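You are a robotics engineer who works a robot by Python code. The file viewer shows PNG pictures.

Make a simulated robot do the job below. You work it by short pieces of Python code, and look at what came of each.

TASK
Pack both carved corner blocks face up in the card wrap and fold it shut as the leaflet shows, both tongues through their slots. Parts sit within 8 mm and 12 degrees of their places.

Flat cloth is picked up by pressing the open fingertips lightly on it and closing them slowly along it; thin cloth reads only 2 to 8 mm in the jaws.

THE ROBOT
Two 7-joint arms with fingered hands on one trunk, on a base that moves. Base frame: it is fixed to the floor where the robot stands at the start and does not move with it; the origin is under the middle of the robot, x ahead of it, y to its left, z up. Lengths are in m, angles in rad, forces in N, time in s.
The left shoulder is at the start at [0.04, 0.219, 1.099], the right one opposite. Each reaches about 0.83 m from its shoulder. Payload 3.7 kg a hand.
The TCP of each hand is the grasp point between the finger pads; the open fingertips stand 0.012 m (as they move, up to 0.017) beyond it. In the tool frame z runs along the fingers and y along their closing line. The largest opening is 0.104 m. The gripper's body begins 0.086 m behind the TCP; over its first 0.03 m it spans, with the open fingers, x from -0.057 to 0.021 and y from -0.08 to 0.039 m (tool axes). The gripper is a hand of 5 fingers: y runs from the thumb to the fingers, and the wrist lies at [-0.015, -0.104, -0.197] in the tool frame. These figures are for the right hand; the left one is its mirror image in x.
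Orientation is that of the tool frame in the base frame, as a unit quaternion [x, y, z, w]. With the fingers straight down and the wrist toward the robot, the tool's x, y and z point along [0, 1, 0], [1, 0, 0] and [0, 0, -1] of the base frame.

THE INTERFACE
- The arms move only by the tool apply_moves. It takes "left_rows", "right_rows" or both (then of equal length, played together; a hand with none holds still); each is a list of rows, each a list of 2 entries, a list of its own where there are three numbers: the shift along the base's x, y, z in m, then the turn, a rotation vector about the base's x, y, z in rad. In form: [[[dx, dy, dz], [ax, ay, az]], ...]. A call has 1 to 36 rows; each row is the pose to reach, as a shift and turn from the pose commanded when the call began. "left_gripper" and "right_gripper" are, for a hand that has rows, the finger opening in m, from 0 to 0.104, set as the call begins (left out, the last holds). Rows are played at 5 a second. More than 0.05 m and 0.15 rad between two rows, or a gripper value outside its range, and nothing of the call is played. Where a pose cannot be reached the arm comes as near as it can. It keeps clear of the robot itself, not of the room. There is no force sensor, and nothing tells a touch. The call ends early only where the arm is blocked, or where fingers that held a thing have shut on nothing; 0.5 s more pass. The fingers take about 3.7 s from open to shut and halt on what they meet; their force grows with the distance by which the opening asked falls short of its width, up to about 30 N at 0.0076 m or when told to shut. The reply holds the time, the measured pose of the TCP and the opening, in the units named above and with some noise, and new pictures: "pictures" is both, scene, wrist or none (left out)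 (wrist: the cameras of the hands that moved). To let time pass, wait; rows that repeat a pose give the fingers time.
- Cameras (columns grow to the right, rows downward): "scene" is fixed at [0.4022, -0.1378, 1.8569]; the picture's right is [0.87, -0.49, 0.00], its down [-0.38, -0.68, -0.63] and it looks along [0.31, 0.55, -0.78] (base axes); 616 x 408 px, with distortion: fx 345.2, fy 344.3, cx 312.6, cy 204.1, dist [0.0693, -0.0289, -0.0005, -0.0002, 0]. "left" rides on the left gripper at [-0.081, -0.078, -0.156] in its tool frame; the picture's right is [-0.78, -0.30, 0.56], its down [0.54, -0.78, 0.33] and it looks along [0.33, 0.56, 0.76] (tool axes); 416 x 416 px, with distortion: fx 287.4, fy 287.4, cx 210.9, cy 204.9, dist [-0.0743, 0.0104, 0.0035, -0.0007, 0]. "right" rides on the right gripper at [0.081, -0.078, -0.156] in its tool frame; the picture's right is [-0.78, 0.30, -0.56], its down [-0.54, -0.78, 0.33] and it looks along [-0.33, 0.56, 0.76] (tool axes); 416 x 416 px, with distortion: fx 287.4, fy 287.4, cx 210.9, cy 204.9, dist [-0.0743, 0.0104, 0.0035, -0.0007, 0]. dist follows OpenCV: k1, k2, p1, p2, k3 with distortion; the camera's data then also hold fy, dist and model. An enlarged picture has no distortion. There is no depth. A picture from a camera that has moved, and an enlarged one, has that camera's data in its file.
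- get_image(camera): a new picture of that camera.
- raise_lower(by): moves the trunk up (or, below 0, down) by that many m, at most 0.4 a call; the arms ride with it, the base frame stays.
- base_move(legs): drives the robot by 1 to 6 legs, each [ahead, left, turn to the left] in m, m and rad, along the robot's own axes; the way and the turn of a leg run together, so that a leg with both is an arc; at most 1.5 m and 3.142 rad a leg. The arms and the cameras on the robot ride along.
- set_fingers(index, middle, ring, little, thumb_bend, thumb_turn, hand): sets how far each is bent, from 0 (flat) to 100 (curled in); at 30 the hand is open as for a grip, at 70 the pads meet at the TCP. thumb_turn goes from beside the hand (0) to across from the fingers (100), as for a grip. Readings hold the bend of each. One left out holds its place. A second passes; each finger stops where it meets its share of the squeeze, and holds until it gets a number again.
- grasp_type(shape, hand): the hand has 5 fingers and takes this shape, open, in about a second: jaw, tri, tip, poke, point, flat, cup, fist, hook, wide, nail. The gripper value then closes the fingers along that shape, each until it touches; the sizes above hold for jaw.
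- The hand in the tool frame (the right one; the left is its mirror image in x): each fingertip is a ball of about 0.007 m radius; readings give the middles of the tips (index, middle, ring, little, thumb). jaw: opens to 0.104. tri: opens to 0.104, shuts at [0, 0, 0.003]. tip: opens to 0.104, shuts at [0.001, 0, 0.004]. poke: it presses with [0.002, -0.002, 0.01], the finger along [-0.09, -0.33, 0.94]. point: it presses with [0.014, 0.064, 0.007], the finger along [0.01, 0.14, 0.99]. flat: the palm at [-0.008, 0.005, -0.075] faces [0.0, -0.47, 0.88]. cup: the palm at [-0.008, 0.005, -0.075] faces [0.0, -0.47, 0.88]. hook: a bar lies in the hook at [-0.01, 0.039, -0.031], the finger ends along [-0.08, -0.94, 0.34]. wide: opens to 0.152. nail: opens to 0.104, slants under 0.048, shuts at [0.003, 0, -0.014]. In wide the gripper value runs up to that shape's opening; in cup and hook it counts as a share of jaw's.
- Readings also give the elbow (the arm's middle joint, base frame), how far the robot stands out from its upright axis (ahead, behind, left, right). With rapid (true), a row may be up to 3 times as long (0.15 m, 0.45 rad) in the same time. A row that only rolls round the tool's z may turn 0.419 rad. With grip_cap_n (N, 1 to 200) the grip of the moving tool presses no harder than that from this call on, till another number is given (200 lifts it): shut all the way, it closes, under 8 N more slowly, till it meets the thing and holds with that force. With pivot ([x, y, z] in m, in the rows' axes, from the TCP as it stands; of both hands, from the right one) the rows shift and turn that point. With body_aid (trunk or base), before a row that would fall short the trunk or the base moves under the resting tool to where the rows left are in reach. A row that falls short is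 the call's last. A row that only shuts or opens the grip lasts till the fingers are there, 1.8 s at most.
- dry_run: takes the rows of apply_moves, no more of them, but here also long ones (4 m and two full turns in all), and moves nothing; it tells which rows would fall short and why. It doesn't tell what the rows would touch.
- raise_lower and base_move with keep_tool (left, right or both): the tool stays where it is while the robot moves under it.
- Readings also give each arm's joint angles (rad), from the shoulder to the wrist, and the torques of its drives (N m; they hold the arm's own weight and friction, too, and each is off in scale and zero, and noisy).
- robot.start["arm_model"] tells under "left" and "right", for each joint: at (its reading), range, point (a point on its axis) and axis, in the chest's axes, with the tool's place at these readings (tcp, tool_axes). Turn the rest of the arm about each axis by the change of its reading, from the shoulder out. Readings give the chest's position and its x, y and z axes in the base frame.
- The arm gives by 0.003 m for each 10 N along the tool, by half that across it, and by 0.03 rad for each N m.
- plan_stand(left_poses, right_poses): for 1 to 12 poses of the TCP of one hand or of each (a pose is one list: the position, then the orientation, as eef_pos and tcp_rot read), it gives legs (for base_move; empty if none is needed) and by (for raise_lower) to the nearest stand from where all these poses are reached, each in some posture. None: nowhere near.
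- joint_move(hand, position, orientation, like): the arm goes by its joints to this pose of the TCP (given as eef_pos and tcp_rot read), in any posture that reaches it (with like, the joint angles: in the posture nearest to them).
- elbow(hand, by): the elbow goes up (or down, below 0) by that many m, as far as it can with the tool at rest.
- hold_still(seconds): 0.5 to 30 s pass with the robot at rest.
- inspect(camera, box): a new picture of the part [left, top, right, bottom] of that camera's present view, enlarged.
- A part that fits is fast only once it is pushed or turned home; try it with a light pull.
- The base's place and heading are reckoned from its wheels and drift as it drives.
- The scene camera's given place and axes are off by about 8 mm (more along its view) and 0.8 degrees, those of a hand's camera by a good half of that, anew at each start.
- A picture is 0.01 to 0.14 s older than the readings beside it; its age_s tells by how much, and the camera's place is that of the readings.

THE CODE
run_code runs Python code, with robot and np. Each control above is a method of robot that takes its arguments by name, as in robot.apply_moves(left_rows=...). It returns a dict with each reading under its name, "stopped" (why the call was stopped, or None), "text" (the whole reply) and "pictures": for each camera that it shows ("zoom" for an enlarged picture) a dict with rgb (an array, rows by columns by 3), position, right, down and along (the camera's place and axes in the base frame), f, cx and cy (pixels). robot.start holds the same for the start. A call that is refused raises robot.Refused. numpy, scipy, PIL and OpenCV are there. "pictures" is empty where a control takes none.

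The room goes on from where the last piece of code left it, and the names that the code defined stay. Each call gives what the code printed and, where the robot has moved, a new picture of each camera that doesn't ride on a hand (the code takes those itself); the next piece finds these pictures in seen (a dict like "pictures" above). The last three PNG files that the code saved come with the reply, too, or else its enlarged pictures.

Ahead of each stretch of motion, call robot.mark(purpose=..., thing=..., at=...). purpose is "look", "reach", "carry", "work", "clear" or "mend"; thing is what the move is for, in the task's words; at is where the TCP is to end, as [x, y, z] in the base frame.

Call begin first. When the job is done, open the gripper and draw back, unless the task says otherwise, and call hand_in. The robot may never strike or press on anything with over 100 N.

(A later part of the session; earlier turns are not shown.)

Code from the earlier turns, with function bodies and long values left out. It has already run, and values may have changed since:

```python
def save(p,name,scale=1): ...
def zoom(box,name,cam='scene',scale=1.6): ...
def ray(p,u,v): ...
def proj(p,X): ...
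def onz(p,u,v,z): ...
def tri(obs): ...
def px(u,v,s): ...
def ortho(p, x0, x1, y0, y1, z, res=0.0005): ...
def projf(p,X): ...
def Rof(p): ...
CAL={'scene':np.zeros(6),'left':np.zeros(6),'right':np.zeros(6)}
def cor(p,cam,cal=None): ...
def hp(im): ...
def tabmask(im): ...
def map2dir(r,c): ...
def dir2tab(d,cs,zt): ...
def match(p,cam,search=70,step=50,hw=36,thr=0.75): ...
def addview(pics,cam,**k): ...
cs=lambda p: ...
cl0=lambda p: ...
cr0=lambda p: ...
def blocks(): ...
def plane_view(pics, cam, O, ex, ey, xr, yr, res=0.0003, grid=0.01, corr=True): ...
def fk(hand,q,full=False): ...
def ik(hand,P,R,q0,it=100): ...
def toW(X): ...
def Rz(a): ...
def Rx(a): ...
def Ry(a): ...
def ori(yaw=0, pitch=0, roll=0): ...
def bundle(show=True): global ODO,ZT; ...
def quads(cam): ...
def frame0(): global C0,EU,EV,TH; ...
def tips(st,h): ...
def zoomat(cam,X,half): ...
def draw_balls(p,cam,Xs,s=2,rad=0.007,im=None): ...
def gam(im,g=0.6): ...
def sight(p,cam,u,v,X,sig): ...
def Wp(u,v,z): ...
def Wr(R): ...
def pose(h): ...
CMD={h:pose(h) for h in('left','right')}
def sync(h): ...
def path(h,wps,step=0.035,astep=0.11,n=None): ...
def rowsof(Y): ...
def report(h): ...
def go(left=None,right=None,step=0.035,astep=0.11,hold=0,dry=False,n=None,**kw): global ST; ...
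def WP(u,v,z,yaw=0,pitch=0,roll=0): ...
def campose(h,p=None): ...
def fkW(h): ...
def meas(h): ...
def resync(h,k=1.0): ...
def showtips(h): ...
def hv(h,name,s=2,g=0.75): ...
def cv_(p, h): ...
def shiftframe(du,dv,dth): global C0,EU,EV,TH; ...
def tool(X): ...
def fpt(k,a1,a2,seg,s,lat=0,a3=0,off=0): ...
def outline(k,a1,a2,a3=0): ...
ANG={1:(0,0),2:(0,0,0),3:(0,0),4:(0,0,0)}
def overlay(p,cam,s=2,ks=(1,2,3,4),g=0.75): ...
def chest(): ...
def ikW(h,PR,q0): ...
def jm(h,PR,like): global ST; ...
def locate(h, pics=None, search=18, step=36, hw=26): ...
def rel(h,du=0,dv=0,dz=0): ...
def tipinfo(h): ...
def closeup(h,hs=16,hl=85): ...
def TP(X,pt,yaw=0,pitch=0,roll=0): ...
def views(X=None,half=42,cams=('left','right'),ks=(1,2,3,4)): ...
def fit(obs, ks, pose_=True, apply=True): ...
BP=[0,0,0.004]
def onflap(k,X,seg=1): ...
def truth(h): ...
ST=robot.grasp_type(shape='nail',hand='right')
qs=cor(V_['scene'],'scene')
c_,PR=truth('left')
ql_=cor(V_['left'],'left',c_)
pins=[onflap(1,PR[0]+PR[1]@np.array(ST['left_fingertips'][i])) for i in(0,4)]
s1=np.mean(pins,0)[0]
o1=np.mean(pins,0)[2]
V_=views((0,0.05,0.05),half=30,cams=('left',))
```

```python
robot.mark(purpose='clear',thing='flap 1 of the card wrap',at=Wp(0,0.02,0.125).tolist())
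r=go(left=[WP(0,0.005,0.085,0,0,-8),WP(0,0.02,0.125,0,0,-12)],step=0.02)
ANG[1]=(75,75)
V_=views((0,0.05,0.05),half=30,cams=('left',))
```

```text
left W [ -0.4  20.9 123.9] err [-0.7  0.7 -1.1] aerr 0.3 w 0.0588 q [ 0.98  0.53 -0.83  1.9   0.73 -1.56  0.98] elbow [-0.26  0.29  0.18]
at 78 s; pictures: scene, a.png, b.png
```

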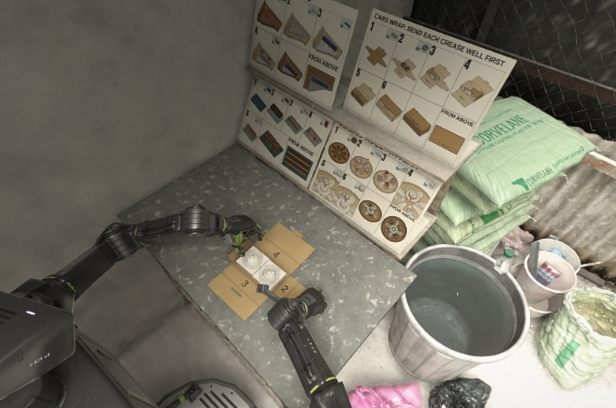

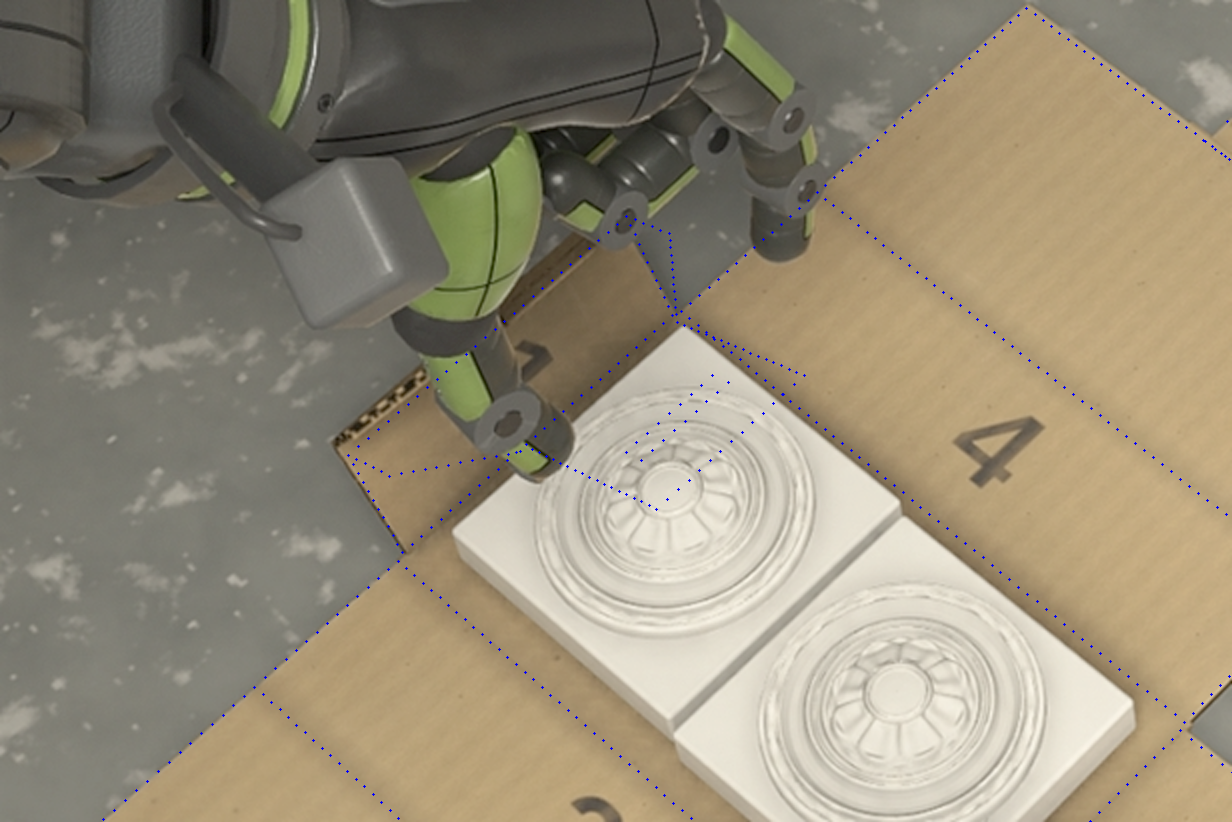

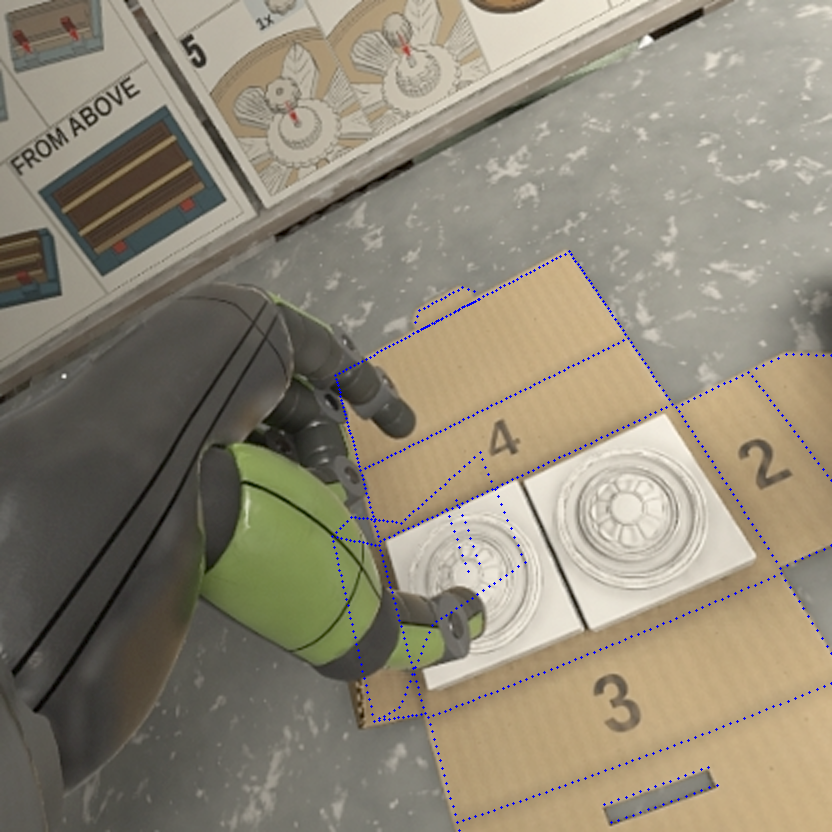

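```python
ANG[1]=(65,54)
zs=zoomat('scene',Wp(0,0.085,0.04),14); save(overlay(zs,'scene',2,g=0.6),'a.png')
zl=zoom([140,290,240,390],'b.png',cam='left'); save(overlay(zl,'left',2,g=0.6),'b.png')
save(gam(zs['rgb'],0.6),'c.png',2)
```

```text
at 78 s; pictures: a.png, b.png, c.png
```

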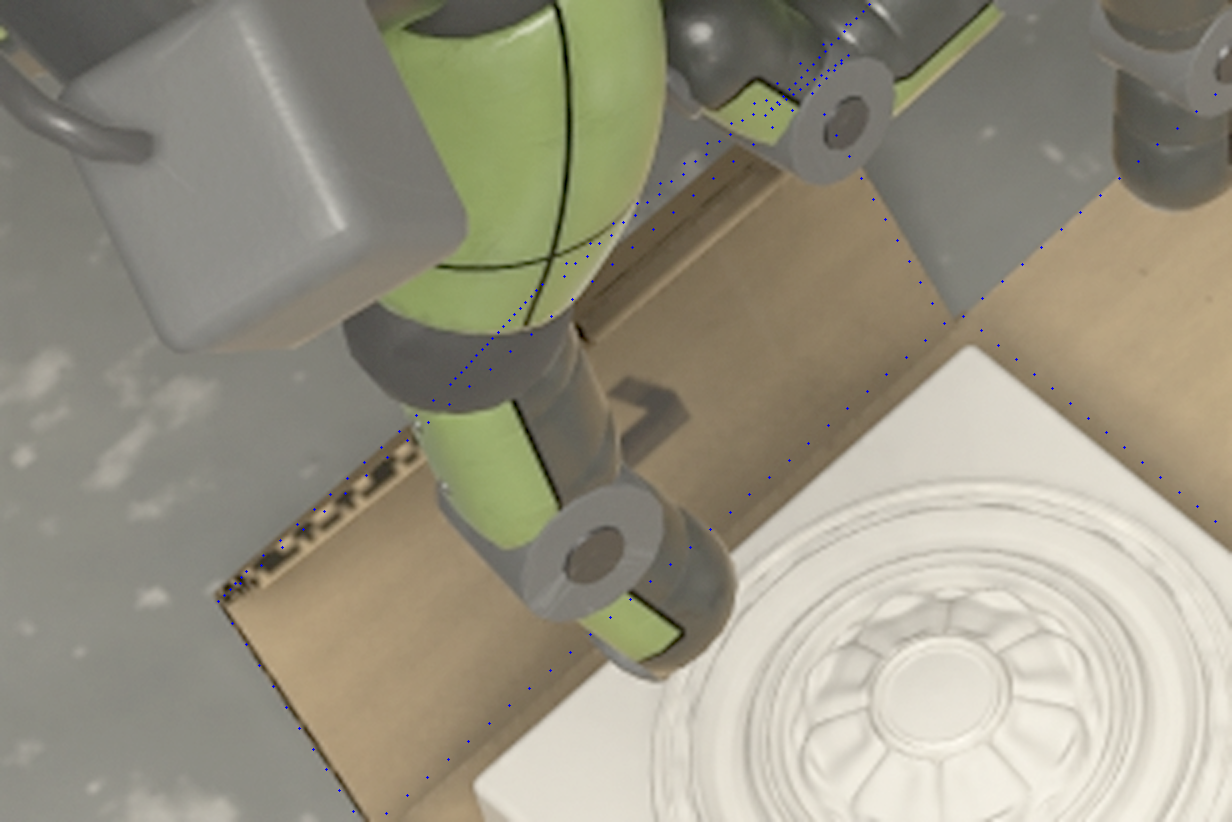

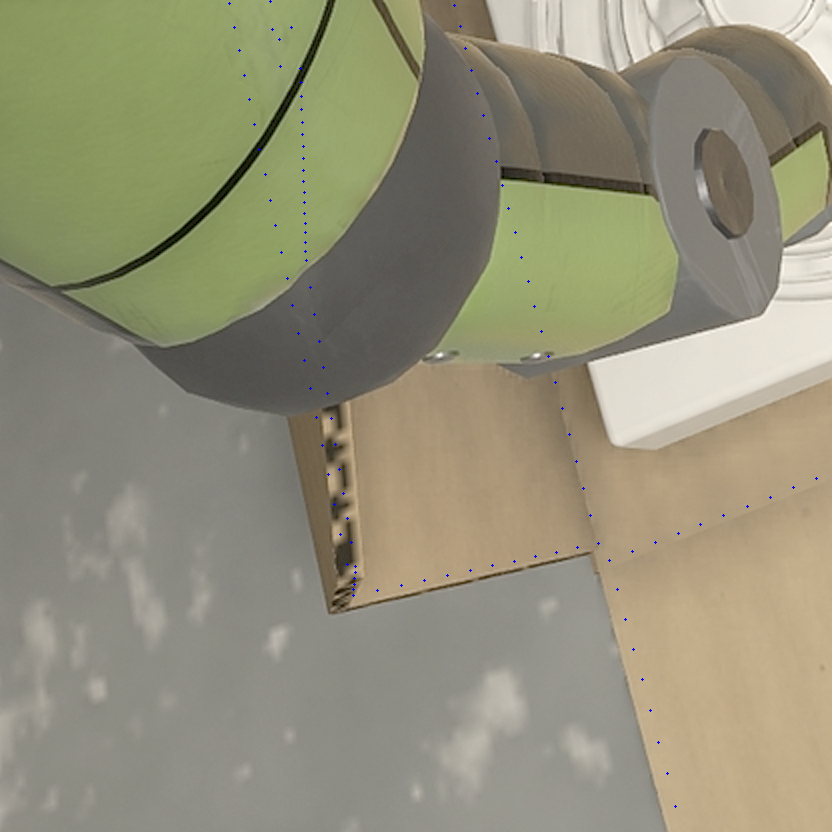

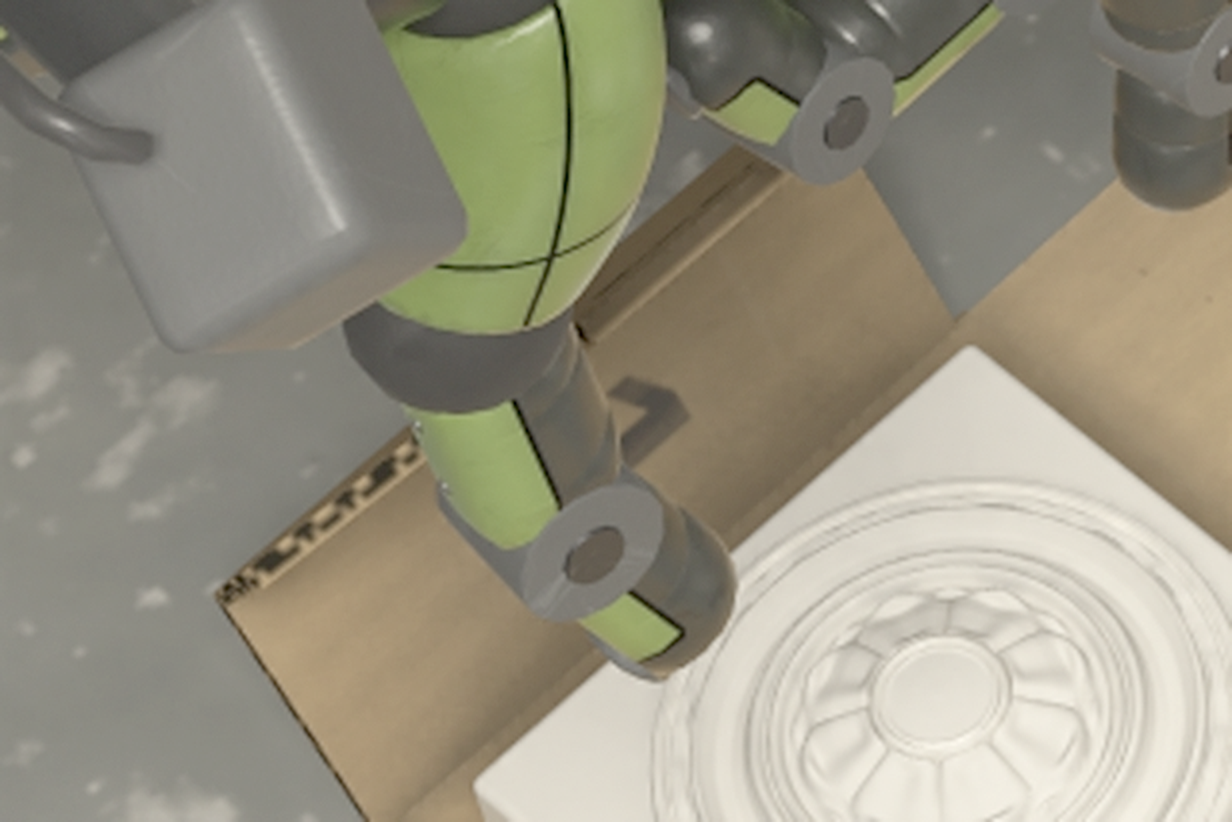

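```python
ANG[1]=(64,60)
c_,PR=locate('right'); sn=onflap(2,PR[0]+PR[1]@np.array([0.0015,0,-0.0072])); print(sn)
NPr=[0.0015,0,-0.0072]
robot.mark(purpose='work',thing='flap 2 of the card wrap',at=TP(fpt(2,32,8,1,sn[0]),NPr)[0].tolist())
wr=[TP(fpt(2,a1,a2,1,sn[0]-0.3,sn[1]),NPr,0,0,ro) for a1,a2,ro in ((4,2,-4),(12,5,-11),(22,7,-20),(32,8,-28))]
wl=[WP(0,0.0,0.15,0,0,-35)]
go(right=wr,left=wl,step=0.008,dry=True)
r=go(right=wr,left=wl,step=0.008,left_gripper=0.004,grip_cap_n=8); tipinfo('right');tipinfo('left')
ANG[2]=(32,8,0)
p=robot.get_image(camera='right')['pictures']['right'];save(overlay(p,'right',2),'d.png')
r=go(right=[CMD['right']],right_gripper=0.056)
ANG[2]=(12,3,0)
V_=views((0,-0.1,0.03),half=42,cams=('right',))
```

```text
right 158 true TCP [  -0.8 -207.6   -6.5]
[76.2 -0.8 -0.5]
11 rows every row is in reach
left fingertips at the last pose, as now bent (base frame): [[0.557, 0.418, 0.985], [0.508, 0.44, 1.022], [0.499, 0.457, 1.02], [0.495, 0.468, 1.019], [0.488, 0.397, 0.985]]
right fingertips at the last pose, as now bent (base frame): [[0.606, 0.246, 0.916], [0.573, 0.247, 0.961], [0.575, 0.236, 0.974], [0.576, 0.228, 0.984], [0.553, 0.228, 0.917]]
left W [  0.8   2.2 149.8] err [ 0.1  2.3 -0.2] aerr 0.2 w 0.001 q [ 0.84  0.58 -0.63  1.91  0.92 -1.31  1.03] elbow [-0.28  0.3   0.15]
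right W [  -1.6 -187.6   66.1] err [-0.4 -1.2  0.3] aerr 0.3 w 0.0412 q [ 1.44  0.38 -1.64  1.76  0.7  -1.79  1.22] elbow [-0.17 -0.39  0.28]
right tq [16.38, -1.63, 7.29, 0.11, -0.89, -0.39, 0.02] idx [0.0021, 0.027, -0.0137] th [0.0, -0.0275, -0.0155] w 0.0412
left tq [10.34, 2.17, 6.22, 2.6, -0.29, 1.05, 0.02] idx [-0.0014, 0.0094, 0.004] th [-0.0007, -0.0099, 0.0033] w 0.001
right W [  -1.3 -187.8   66. ] err [-0.1 -1.3  0.2] aerr 0.4 w 0.0558 q [ 1.44  0.38 -1.64  1.76  0.7  -1.79  1.22] elbow [-0.17 -0.4   0.28]
at 82 s; pictures: scene, d.png, a.png, b.png
```

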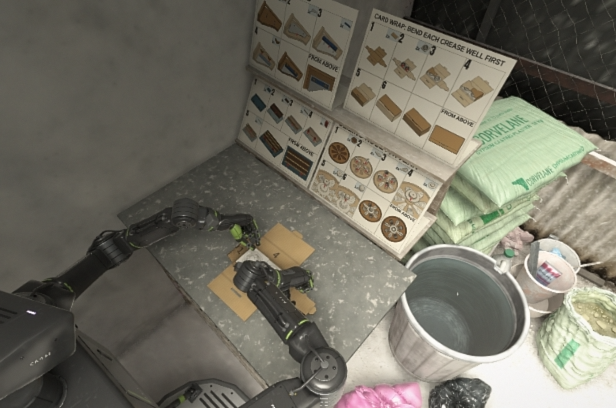

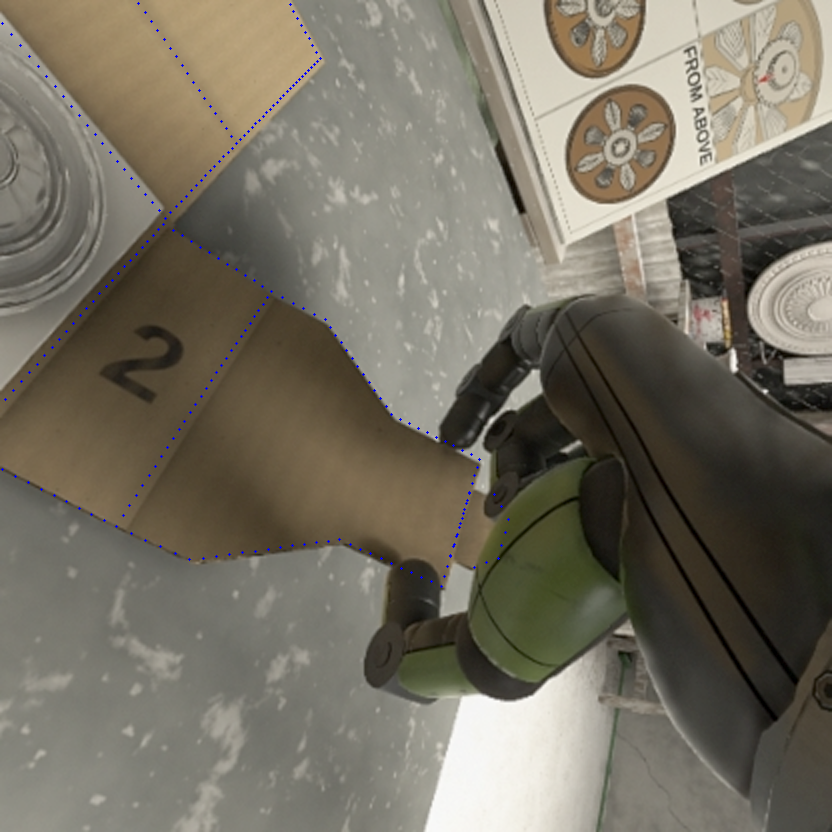

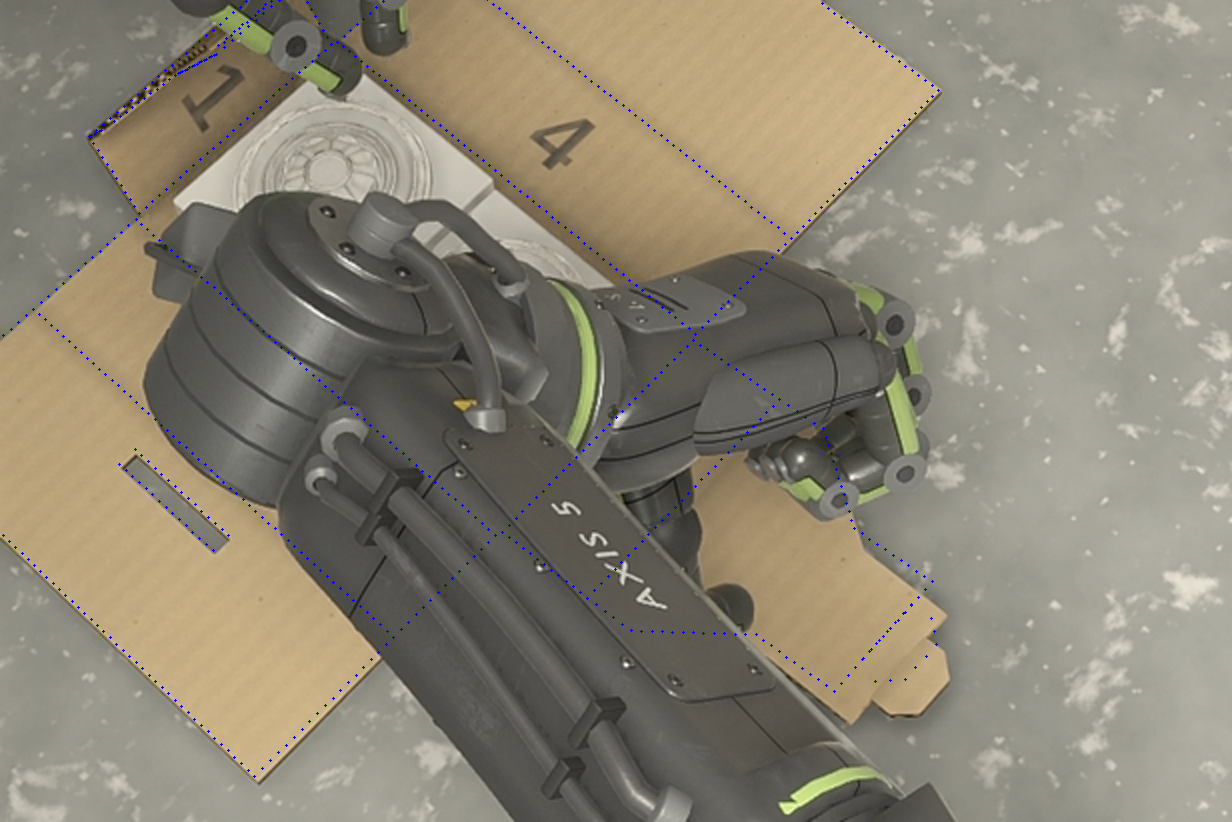

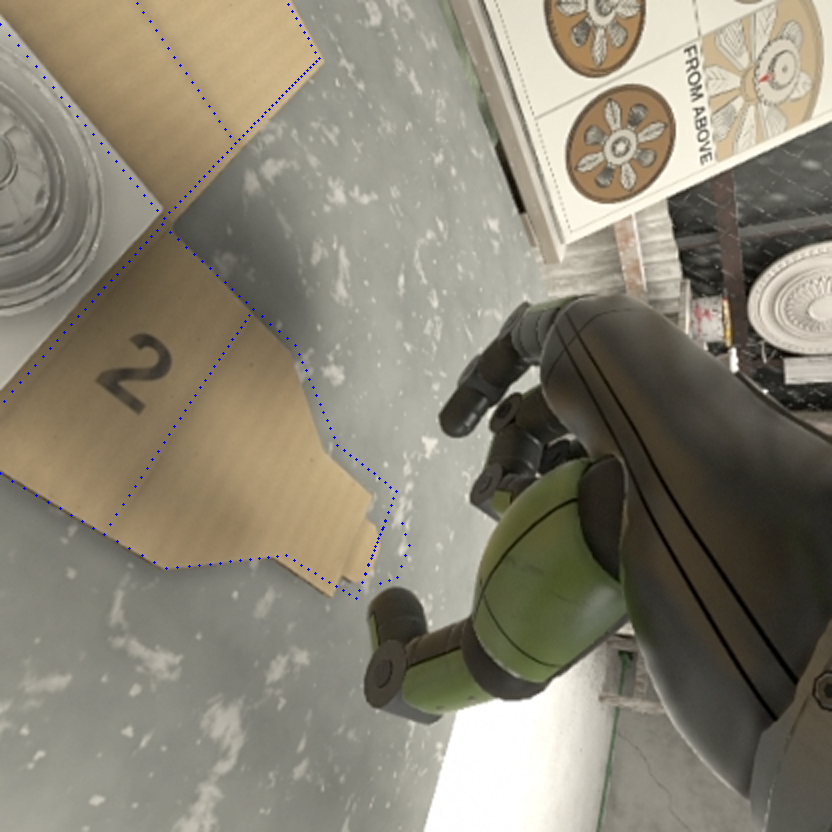

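```python
qs=cor(V_['scene'],'scene');c_,PR=truth('right');qr_=cor(V_['right'],'right',c_)
fit([(qs,2,946,615,2,1,89,23.2,1),(qs,2,851,724,2,1,89,-23.2,1),(qs,2,865,545,2,1,55,23.2,1),(qs,2,948,682,2,2,15.7,7.2,1),(qs,2,919,714,2,2,15.7,-7.2,1),(qs,2,941,90,4,1,78.2,-88.4,1),(qs,2,259,781,3,1,59.4,88.4,1),
(qr_,2,371,495,2,1,89,23.2,1),(qr_,2,333,595,2,1,89,-23.2,1),(qr_,2,324,452,2,1,55,23.2,1),(qr_,2,276,556,2,1,55,-23.2,1),(qr_,2,291,350,2,1,20.5,45.4,1),(qr_,2,163,568,2,1,20.5,-45.4,1),(qr_,2,323,58,4,1,78.2,-88.4,1),(qr_,2,377,535,2,2,15.7,7.2,1),(qr_,2,367,567,2,2,15.7,-7.2,1)],[2])
print(fpt(2,*ANG[2][:2],2,15.7,0,ANG[2][2]),fpt(2,*ANG[2][:2],1,76))
z=zoom([130,210,230,310],'a.png',cam='right');save(overlay(z,'right',2),'a.png')
z=zoomat('scene',Wp(0,-0.22,0.01),12);save(overlay(z,'scene',1.5),'b.png')
z=zoomat('scene',Wp(0.18,0,0.0),12);save(overlay(z,'scene',1.5),'c.png')
```

```text
right 193 true TCP [  -1.3 -188.4   64.2]
shift [-0.68 -2.    0.49] {2: [8.2, -3.0, -4.4]} res mm [1.7 1.5 0.9 1.6 1.  0.6 0.8 0.9 1.  1.5 1.2 0.1 1.2 1.  3.6 3. ]
frame [0.5232 0.405  0.8385] 18.79412847037303
[ 0.     -0.2338  0.0152] [ 0.     -0.2052  0.0138]
at 82 s; pictures: a.png, b.png, c.png
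```

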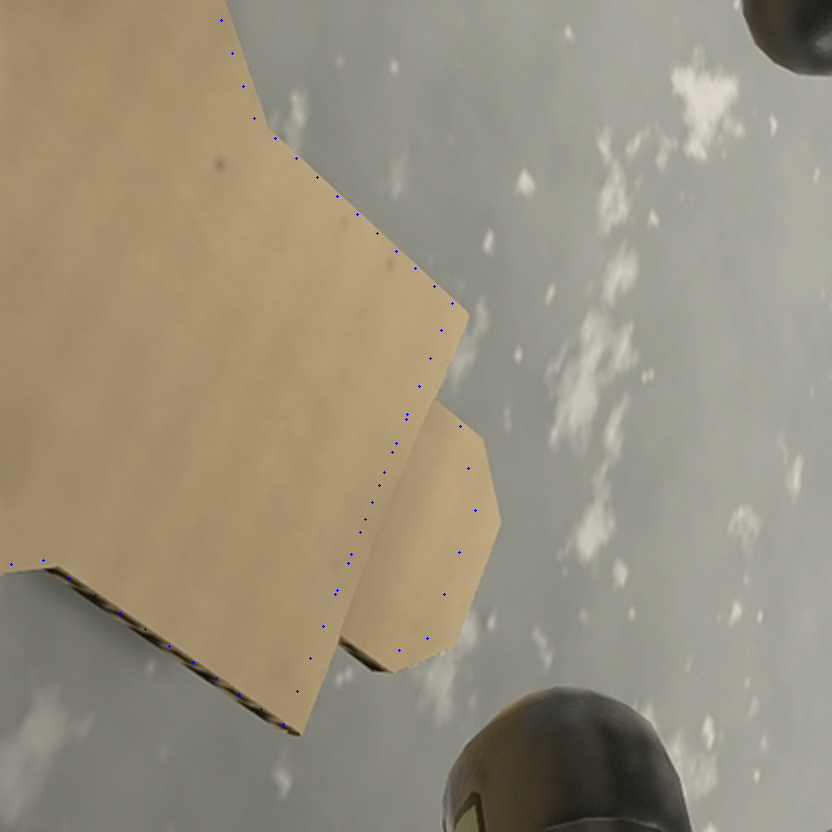

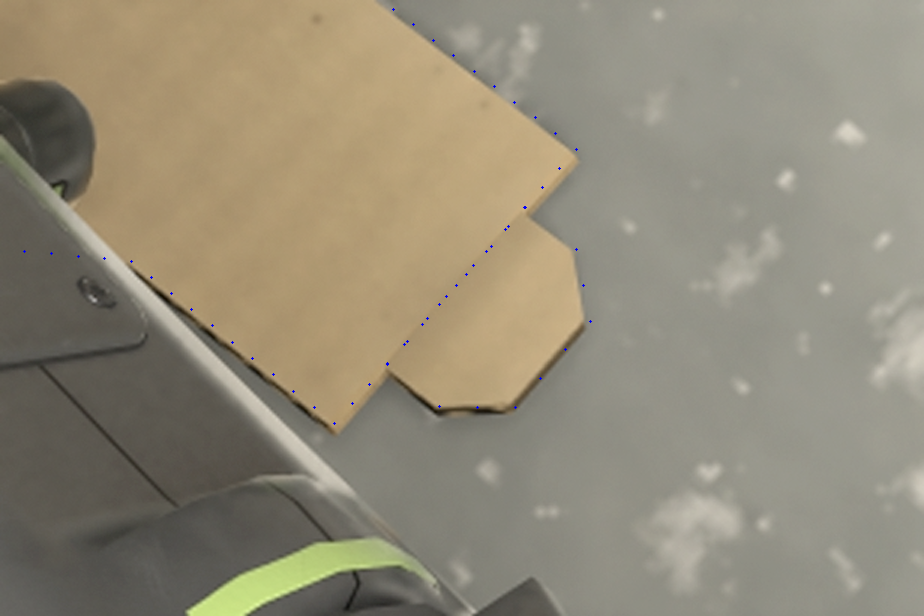

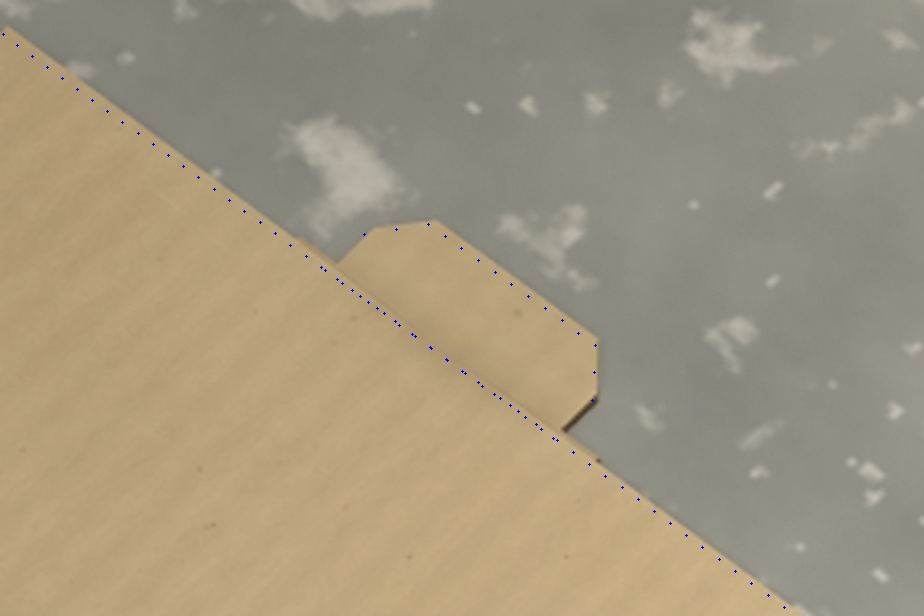

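```python
robot.mark(purpose='reach',thing='tongue of flap 2',at=Wp(0,-0.255,0.02).tolist())
ST=robot.grasp_type(shape='poke',hand='right'); print(ST['right_fingertips'],ST['right_bend'],ST['right_width'])
PK=np.array(ST['right_fingertips'][0])
X=fpt(2,*ANG[2][:2],1,70)
truth('left')
wr=[TP([0,-0.25,0.07],PK,0,10,5),TP([0,-0.256,0.022],PK,0,22,33)]
wl=[TP([0,-0.06,0.14],BP,0,0,-35),TP(X+[0,0.025,0.045],BP,0,0,-35),TP(X+[0,0.004,0.007],BP,0,0,-35)]
go(right=wr,left=wl,dry=True)
go(right=wr+[TP([0,-0.21,0.032],PK,0,22,35)],left=wl+[TP(X+[0,0,0.008],BP,0,0,-35)],dry=True)
hv('right','a.png')
```

```text
[[0.0002, 0.0064, 0.0057], [-0.0092, -0.0042, -0.0419], [-0.025, -0.0074, -0.0501], [-0.0392, -0.0085, -0.0553], [0.0106, -0.0005, -0.0391]] [66.0, 90.0, 92.0, 92.0, 100.0, 94.0] 0.0001
left 294 true TCP [  0.4   4.1 149.5]
12 rows every row is in reach
left fingertips at the last pose, as now bent (base frame): [[0.595, 0.222, 0.86], [0.571, 0.254, 0.896], [0.562, 0.269, 0.893], [0.557, 0.281, 0.892], [0.577, 0.218, 0.86]]
right fingertips at the last pose, as now bent (base frame): [[0.606, 0.164, 0.862], [0.59, 0.127, 0.89], [0.59, 0.109, 0.886], [0.591, 0.095, 0.882], [0.589, 0.145, 0.9]]
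13 rows every row is in reach
left fingertips at the last pose, as now bent (base frame): [[0.596, 0.219, 0.861], [0.572, 0.25, 0.897], [0.563, 0.266, 0.894], [0.558, 0.277, 0.893], [0.578, 0.214, 0.861]]
right fingertips at the last pose, as now bent (base frame): [[0.591, 0.208, 0.872], [0.575, 0.17, 0.899], [0.575, 0.152, 0.895], [0.576, 0.138, 0.89], [0.574, 0.187, 0.909]]
at 84 s; pictures: scene, a.png
```

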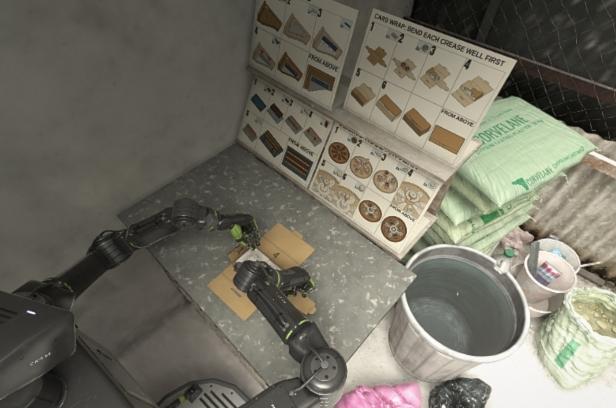

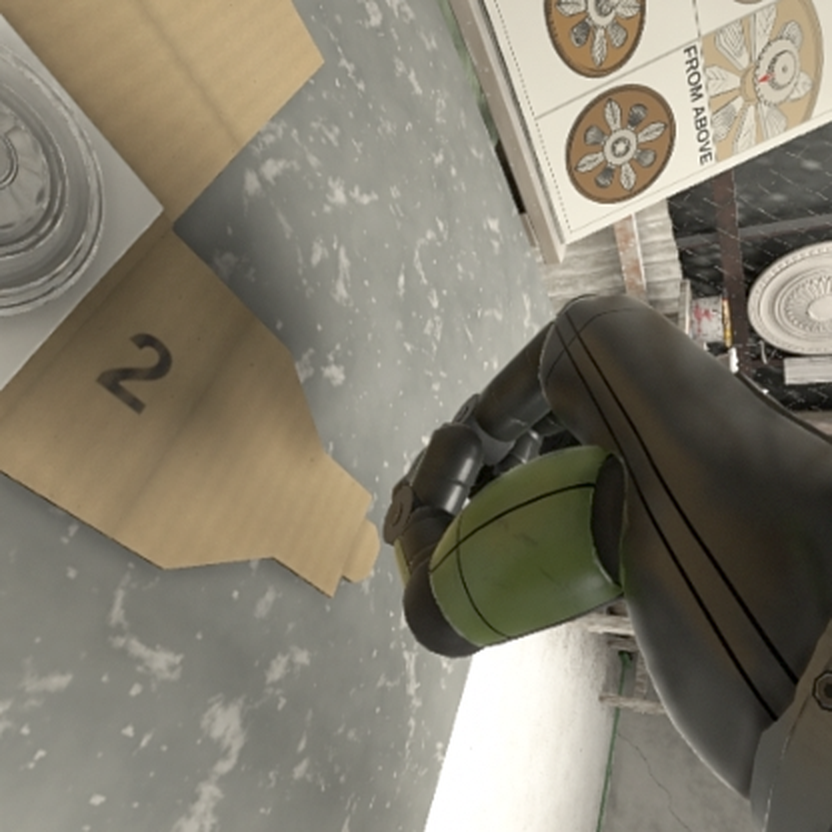

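```python
r=go(right=wr,left=wl,step=0.025,left_gripper=0.058); tipinfo('left');tipinfo('right')
cl_,PL=truth('left');cr_,PRr=truth('right')
print([onflap(2,PL[0]+PL[1]@np.array(ST['left_fingertips'][i])) for i in(0,4)],toW(PRr[0]+PRr[1]@np.array(ST['right_fingertips'][0])))
V_=views((0,-0.2,0.03),half=34)
```

```text
left W [   0.6 -192.8   22.5] err [ 0.6  0.3 -1.1] aerr 0.3 w 0.0575 q [ 0.75  0.12 -0.97  1.59  0.4  -1.1   1.25] elbow [-0.27  0.16  0.1 ]
right W [  -7.4 -257.9   25.6] err [0.7 0.  1.3] aerr 0.5 w 0.0001 q [ 0.8   1.12 -1.32  2.06 -0.09 -0.67  2.04] elbow [-0.35 -0.57  0.22]
left tq [10.56, -3.19, 5.4, 4.65, -0.4, 0.97, 0.05] idx [-0.0002, 0.0356, 0.0041] th [-0.0002, -0.0374, 0.0029] w 0.0575
right tq [9.08, 3.84, 6.97, 2.37, -0.74, 0.12, -0.03] idx [0.0029, 0.0013, 0.0035] th [0.006, -0.0035, -0.0409] w 0.0001
left 242 true TCP [  -0.7 -195.1   22.8]
right 160 true TCP [  -8.  -258.4   24.3]
[array([68.3, 35.3,  6.2]), array([ 67.7, -37.7,   7.6])] [-0.0053 -0.2543  0.0239]
at 87 s; pictures: scene, a.png, b.png, c.png
```

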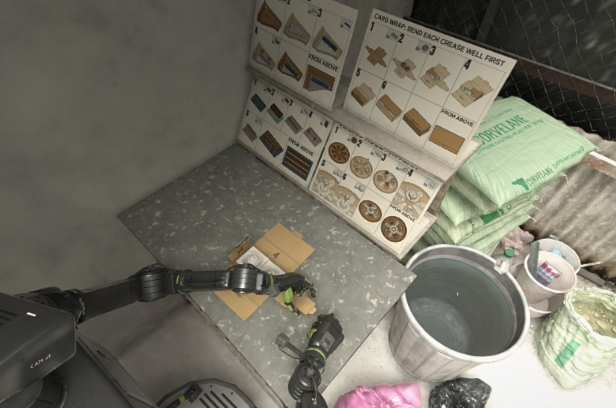

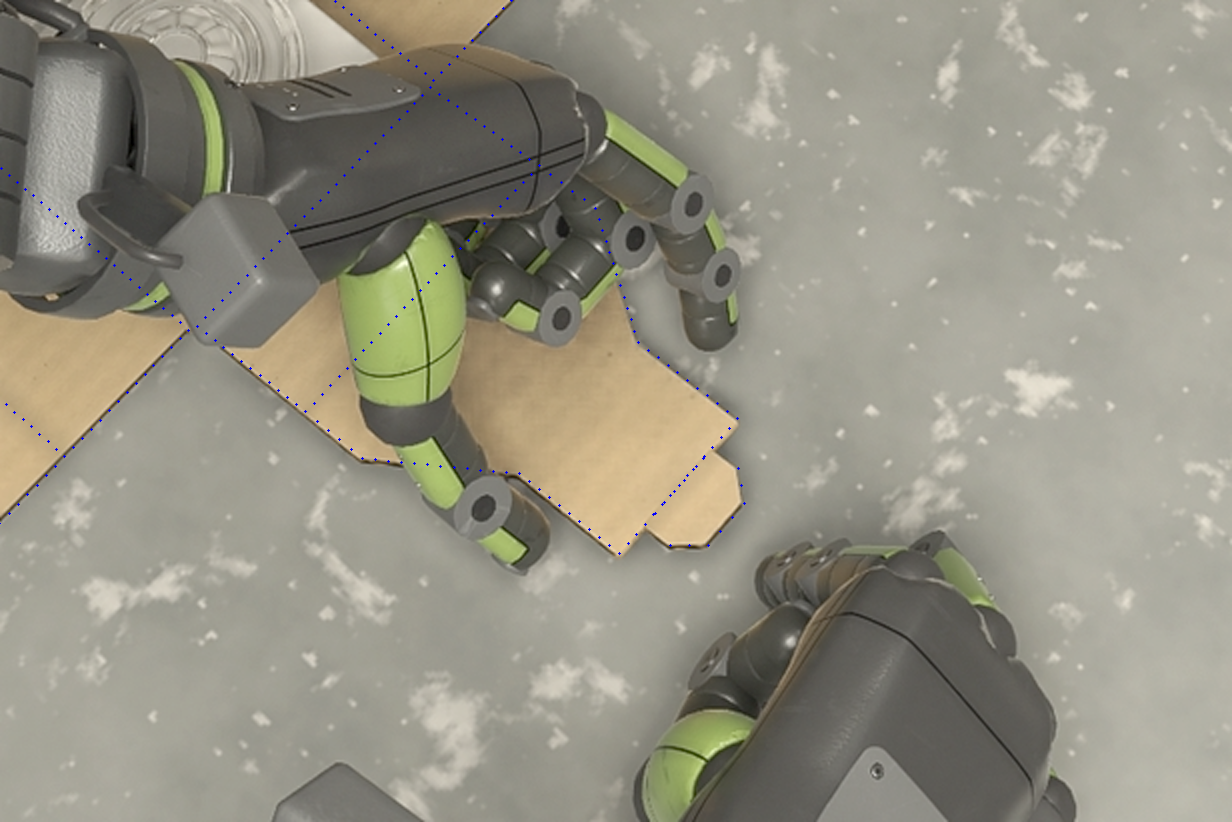

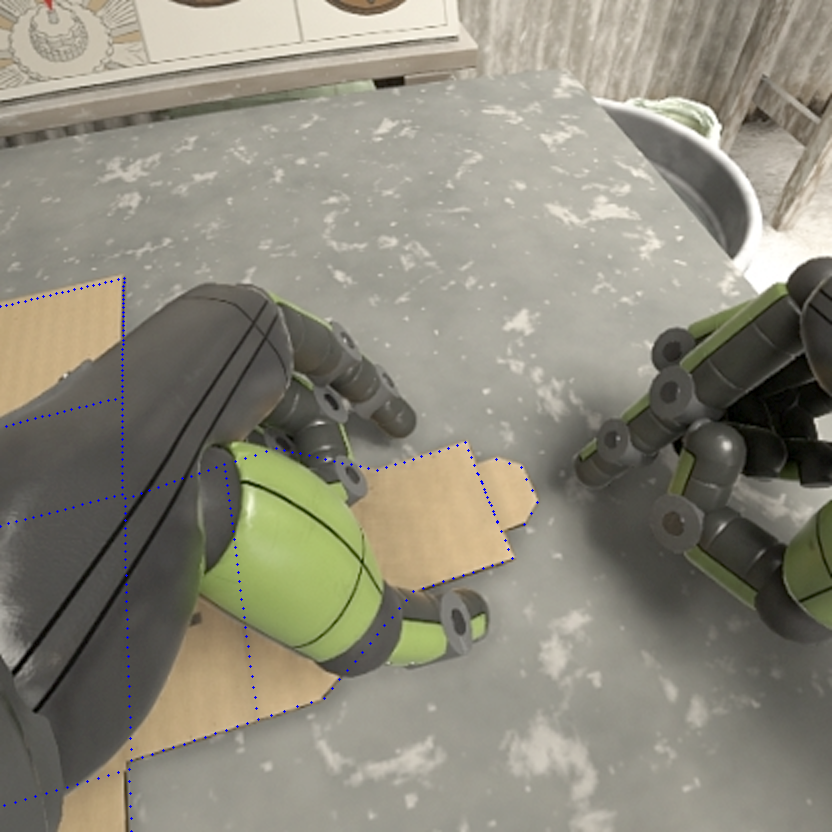

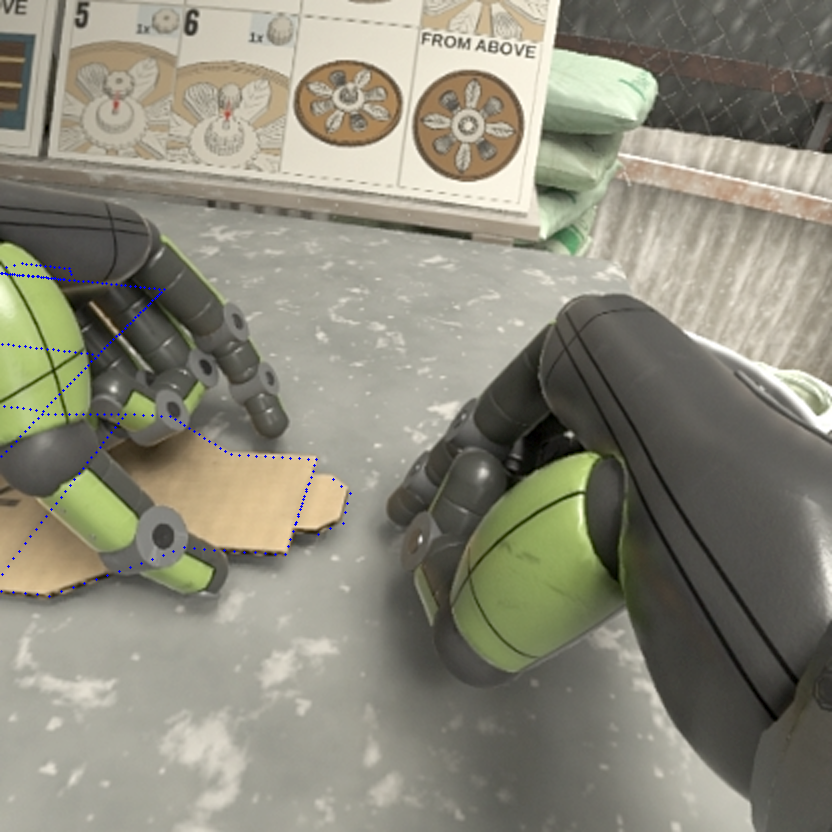

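```python
PK=np.array(ST['right_fingertips'][0]); BP=[0,-0.001,0.0036]
robot.mark(purpose='reach',thing='flap 2 of the card wrap',at=TP(X,BP,0,0,-35)[0].tolist())
r=go(left=[TP(X+[0,0,-0.0003],BP,0,0,-35)],step=0.006)
cl_,PL=truth('left'); pins=[onflap(2,PL[0]+PL[1]@np.array(ST['left_fingertips'][i])) for i in(0,4)]; print(pins)
assert abs(np.mean(pins,0)[2])<2
r=go(left=[CMD['left']],left_gripper=0.03,grip_cap_n=5,hold=1); tipinfo('left')
s2=np.mean(pins,0)[0]
robot.mark(purpose='work',thing='tongue of flap 2',at=Wp(*fpt(2,10,10,2,8,0,170,-8)).tolist())
r=go(left=[TP(fpt(2,10,10,1,s2),BP,0,0,-35)],right=[TP([0,-0.246,0.022],PK,0,22,35)],step=0.008,grip_cap_n=5)
r=go(right=[TP(fpt(2,10,10,2,st,0,ph,of),PK,0,22,35) for ph,st,of in ((0,20,-14),(15,15,-8),(45,13,-8),(70,11.5,-8),(95,10.5,-8))],step=0.006)
ANG[2]=(10,10,95)
cl_,PL=truth('left');cr_,PRr=truth('right')
def zviews(X,hs=14,hh=50,cams=('left','right'),cal={},ov=True):
    out={}
    out['scene']=zoomat('scene',Wp(*X),hs); save(overlay(out['scene'],'scene',1.5,ks=(1,2,3,4) if ov else ()),'a.png')
    for h,n in zip(cams,('b.png','c.png')):
        out[h]=zoomat(h,Wp(*X),hh); k=CAL[h]
        if h in cal: CAL[h]=cal[h]
        save(overlay(out[h],h,2,ks=(1,2,3,4) if ov else ()),n); CAL[h]=k
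    return out
V_=zviews(fpt(2,10,10,1,85),hh=60,cal={'left':cl_,'right':cr_})
```

```text
left W [   1.7 -195.5   17.9] err [0.2 1.8 2. ] aerr 0.2 w 0.0575 q [ 0.75  0.11 -0.98  1.57  0.39 -1.08  1.25] elbow [-0.26  0.16  0.1 ]
left 230 true TCP [   0.7 -198.4   16.8]
[array([70.9, 36.6,  0.4]), array([ 70.3, -36.4,   1.7])]
left W [   2.  -195.5   17.8] err [0.2 2.2 0.7] aerr 0.3 w 0.0404 q [ 0.75  0.11 -0.98  1.57  0.39 -1.08  1.25] elbow [-0.27  0.16  0.1 ]
left tq [10.11, -3.57, 5.4, 4.32, -0.44, 1.01, 0.09] idx [-0.0002, 0.0263, 0.0034] th [-0.0004, -0.0291, 0.0033] w 0.0404
left W [   1.9 -191.8   36. ] err [0.3 2.  0.7] aerr 0.3 w 0.0408 q [ 0.77  0.12 -0.96  1.61  0.42 -1.13  1.25] elbow [-0.26  0.17  0.1 ]
right W [  -1.9 -246.7   24.6] err [-0.5  3.3  2. ] aerr 0.5 w 0.0001 q [ 0.78  1.09 -1.3   2.04 -0.1  -0.66  2.06] elbow [-0.34 -0.57  0.21]
right W [  -2.6 -219.    53.8] err [-0.3  0.6  1.6] aerr 0.4 w 0.0001 q [ 0.88  1.04 -1.33  2.11 -0.   -0.78  2.01] elbow [-0.32 -0.56  0.21]
left 230 true TCP [   1.1 -192.7   35.8]
right 105 true TCP [  -2.8 -218.9   52.8]
at 94 s; pictures: scene, a.png, b.png, c.png
```

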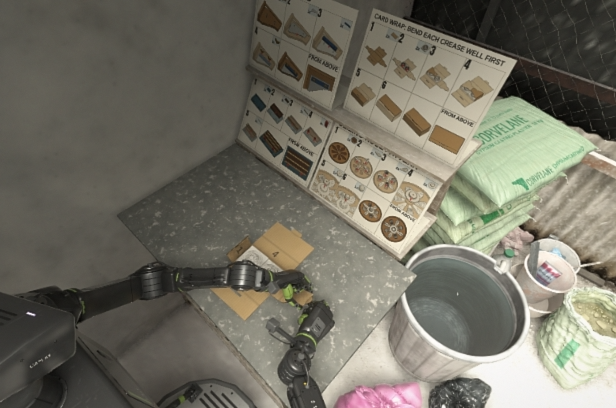

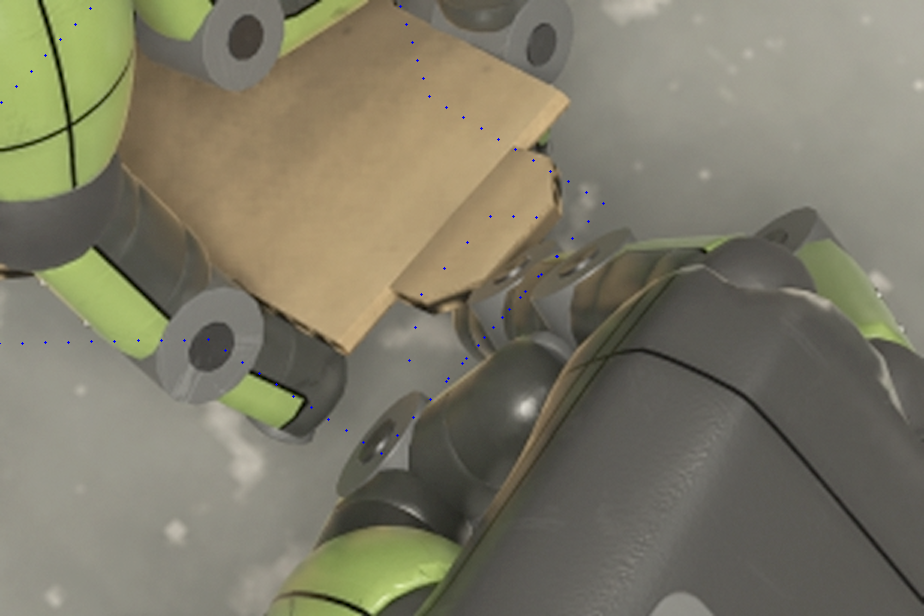

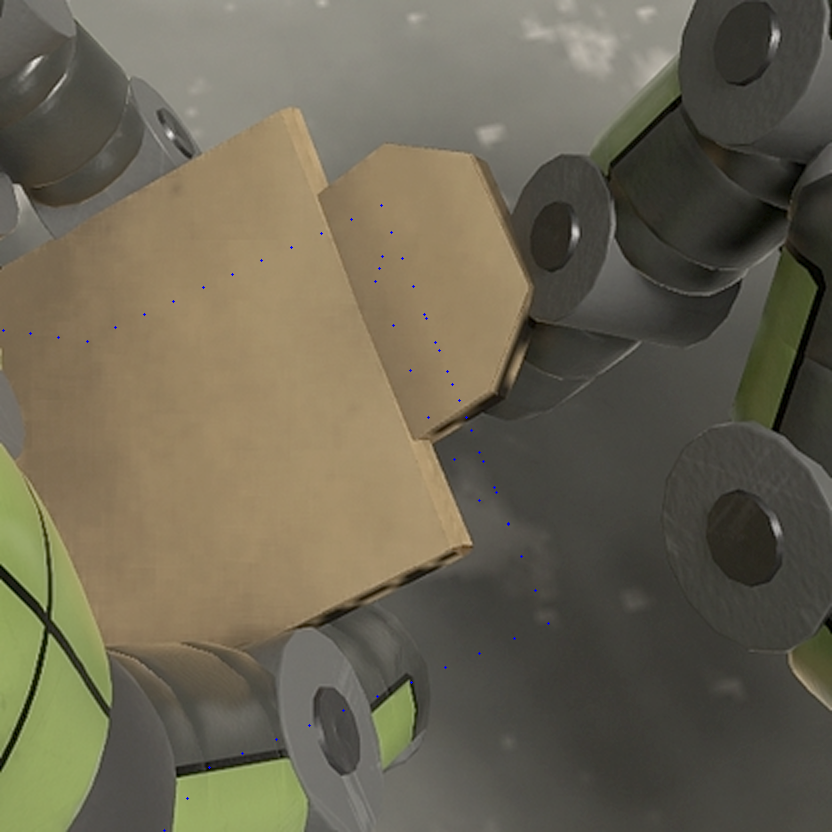

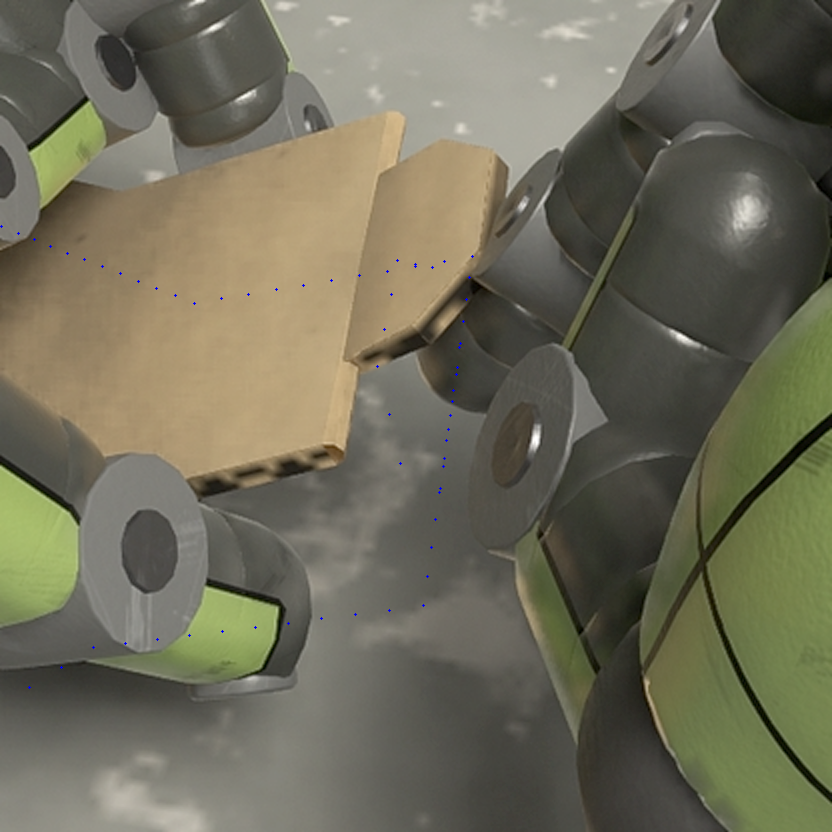

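```python
tipinfo('left');tipinfo('right')
qs=cor(V_['scene'],'scene');ql_=cor(V_['left'],'left',cl_);qr_=cor(V_['right'],'right',cr_)
PT={'endfar':[(566,99),(296,108),(400,113)],'endnear':[(345,349),(468,546),(340,450)],'tipfar':[(557,208),(482,156),(497,151)],'tipnear':[(470,294),(531,288),(474,272)],'rootnear':[(394,290),(424,440),(353,362)]}
for k,(a_,b_,c_) in PT.items():
    X_,e=tri([(qs,*px(*a_,1.5)),(ql_,*px(*b_,2)),(qr_,*px(*c_,2))]); print(k,(toW(X_)*1000).round(1),e)
print([(toW(PL[0]+PL[1]@np.array(ST['left_fingertips'][i]))*1000).round(1) for i in(0,4)],(toW(PRr[0]+PRr[1]@np.array(ST['right_fingertips'][0]))*1000).round(1))
V2=views((0,-0.17,0.03),half=34)
```

```text
left tq [9.94, -2.61, 5.02, 4.43, -0.48, 1.04, 0.08] idx [0.0, 0.0189, 0.0032] th [-0.0003, -0.023, 0.0034] w 0.0317
right tq [9.55, 2.15, 6.93, 3.51, -0.84, 0.7, 0.08] idx [0.002, -0.001, 0.0031] th [0.006, -0.0035, -0.0409] w 0.0001
endfar [  25.2 -204.3   56.9] [0.0001, 0.0001, 0.0001]
endnear [ -20.6 -204.7   56.4] [0.0001, 0.0001, 0.0001]
tipfar [   9.3 -216.    66.7] [0.0003, 0.0003, 0.0004]
tipnear [  -6.2 -215.1   66.4] [0.0009, 0.0015, 0.0006]
rootnear [ -10.5 -204.4   56.7] [0.0002, 0.0003, 0.0001]
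[array([  20. , -193.8,   33.1]), array([ -21.9, -194.2,   33.3])] [  -2.5 -215.4   51.6]
at 94 s; pictures: a.png, b.png, c.png
```

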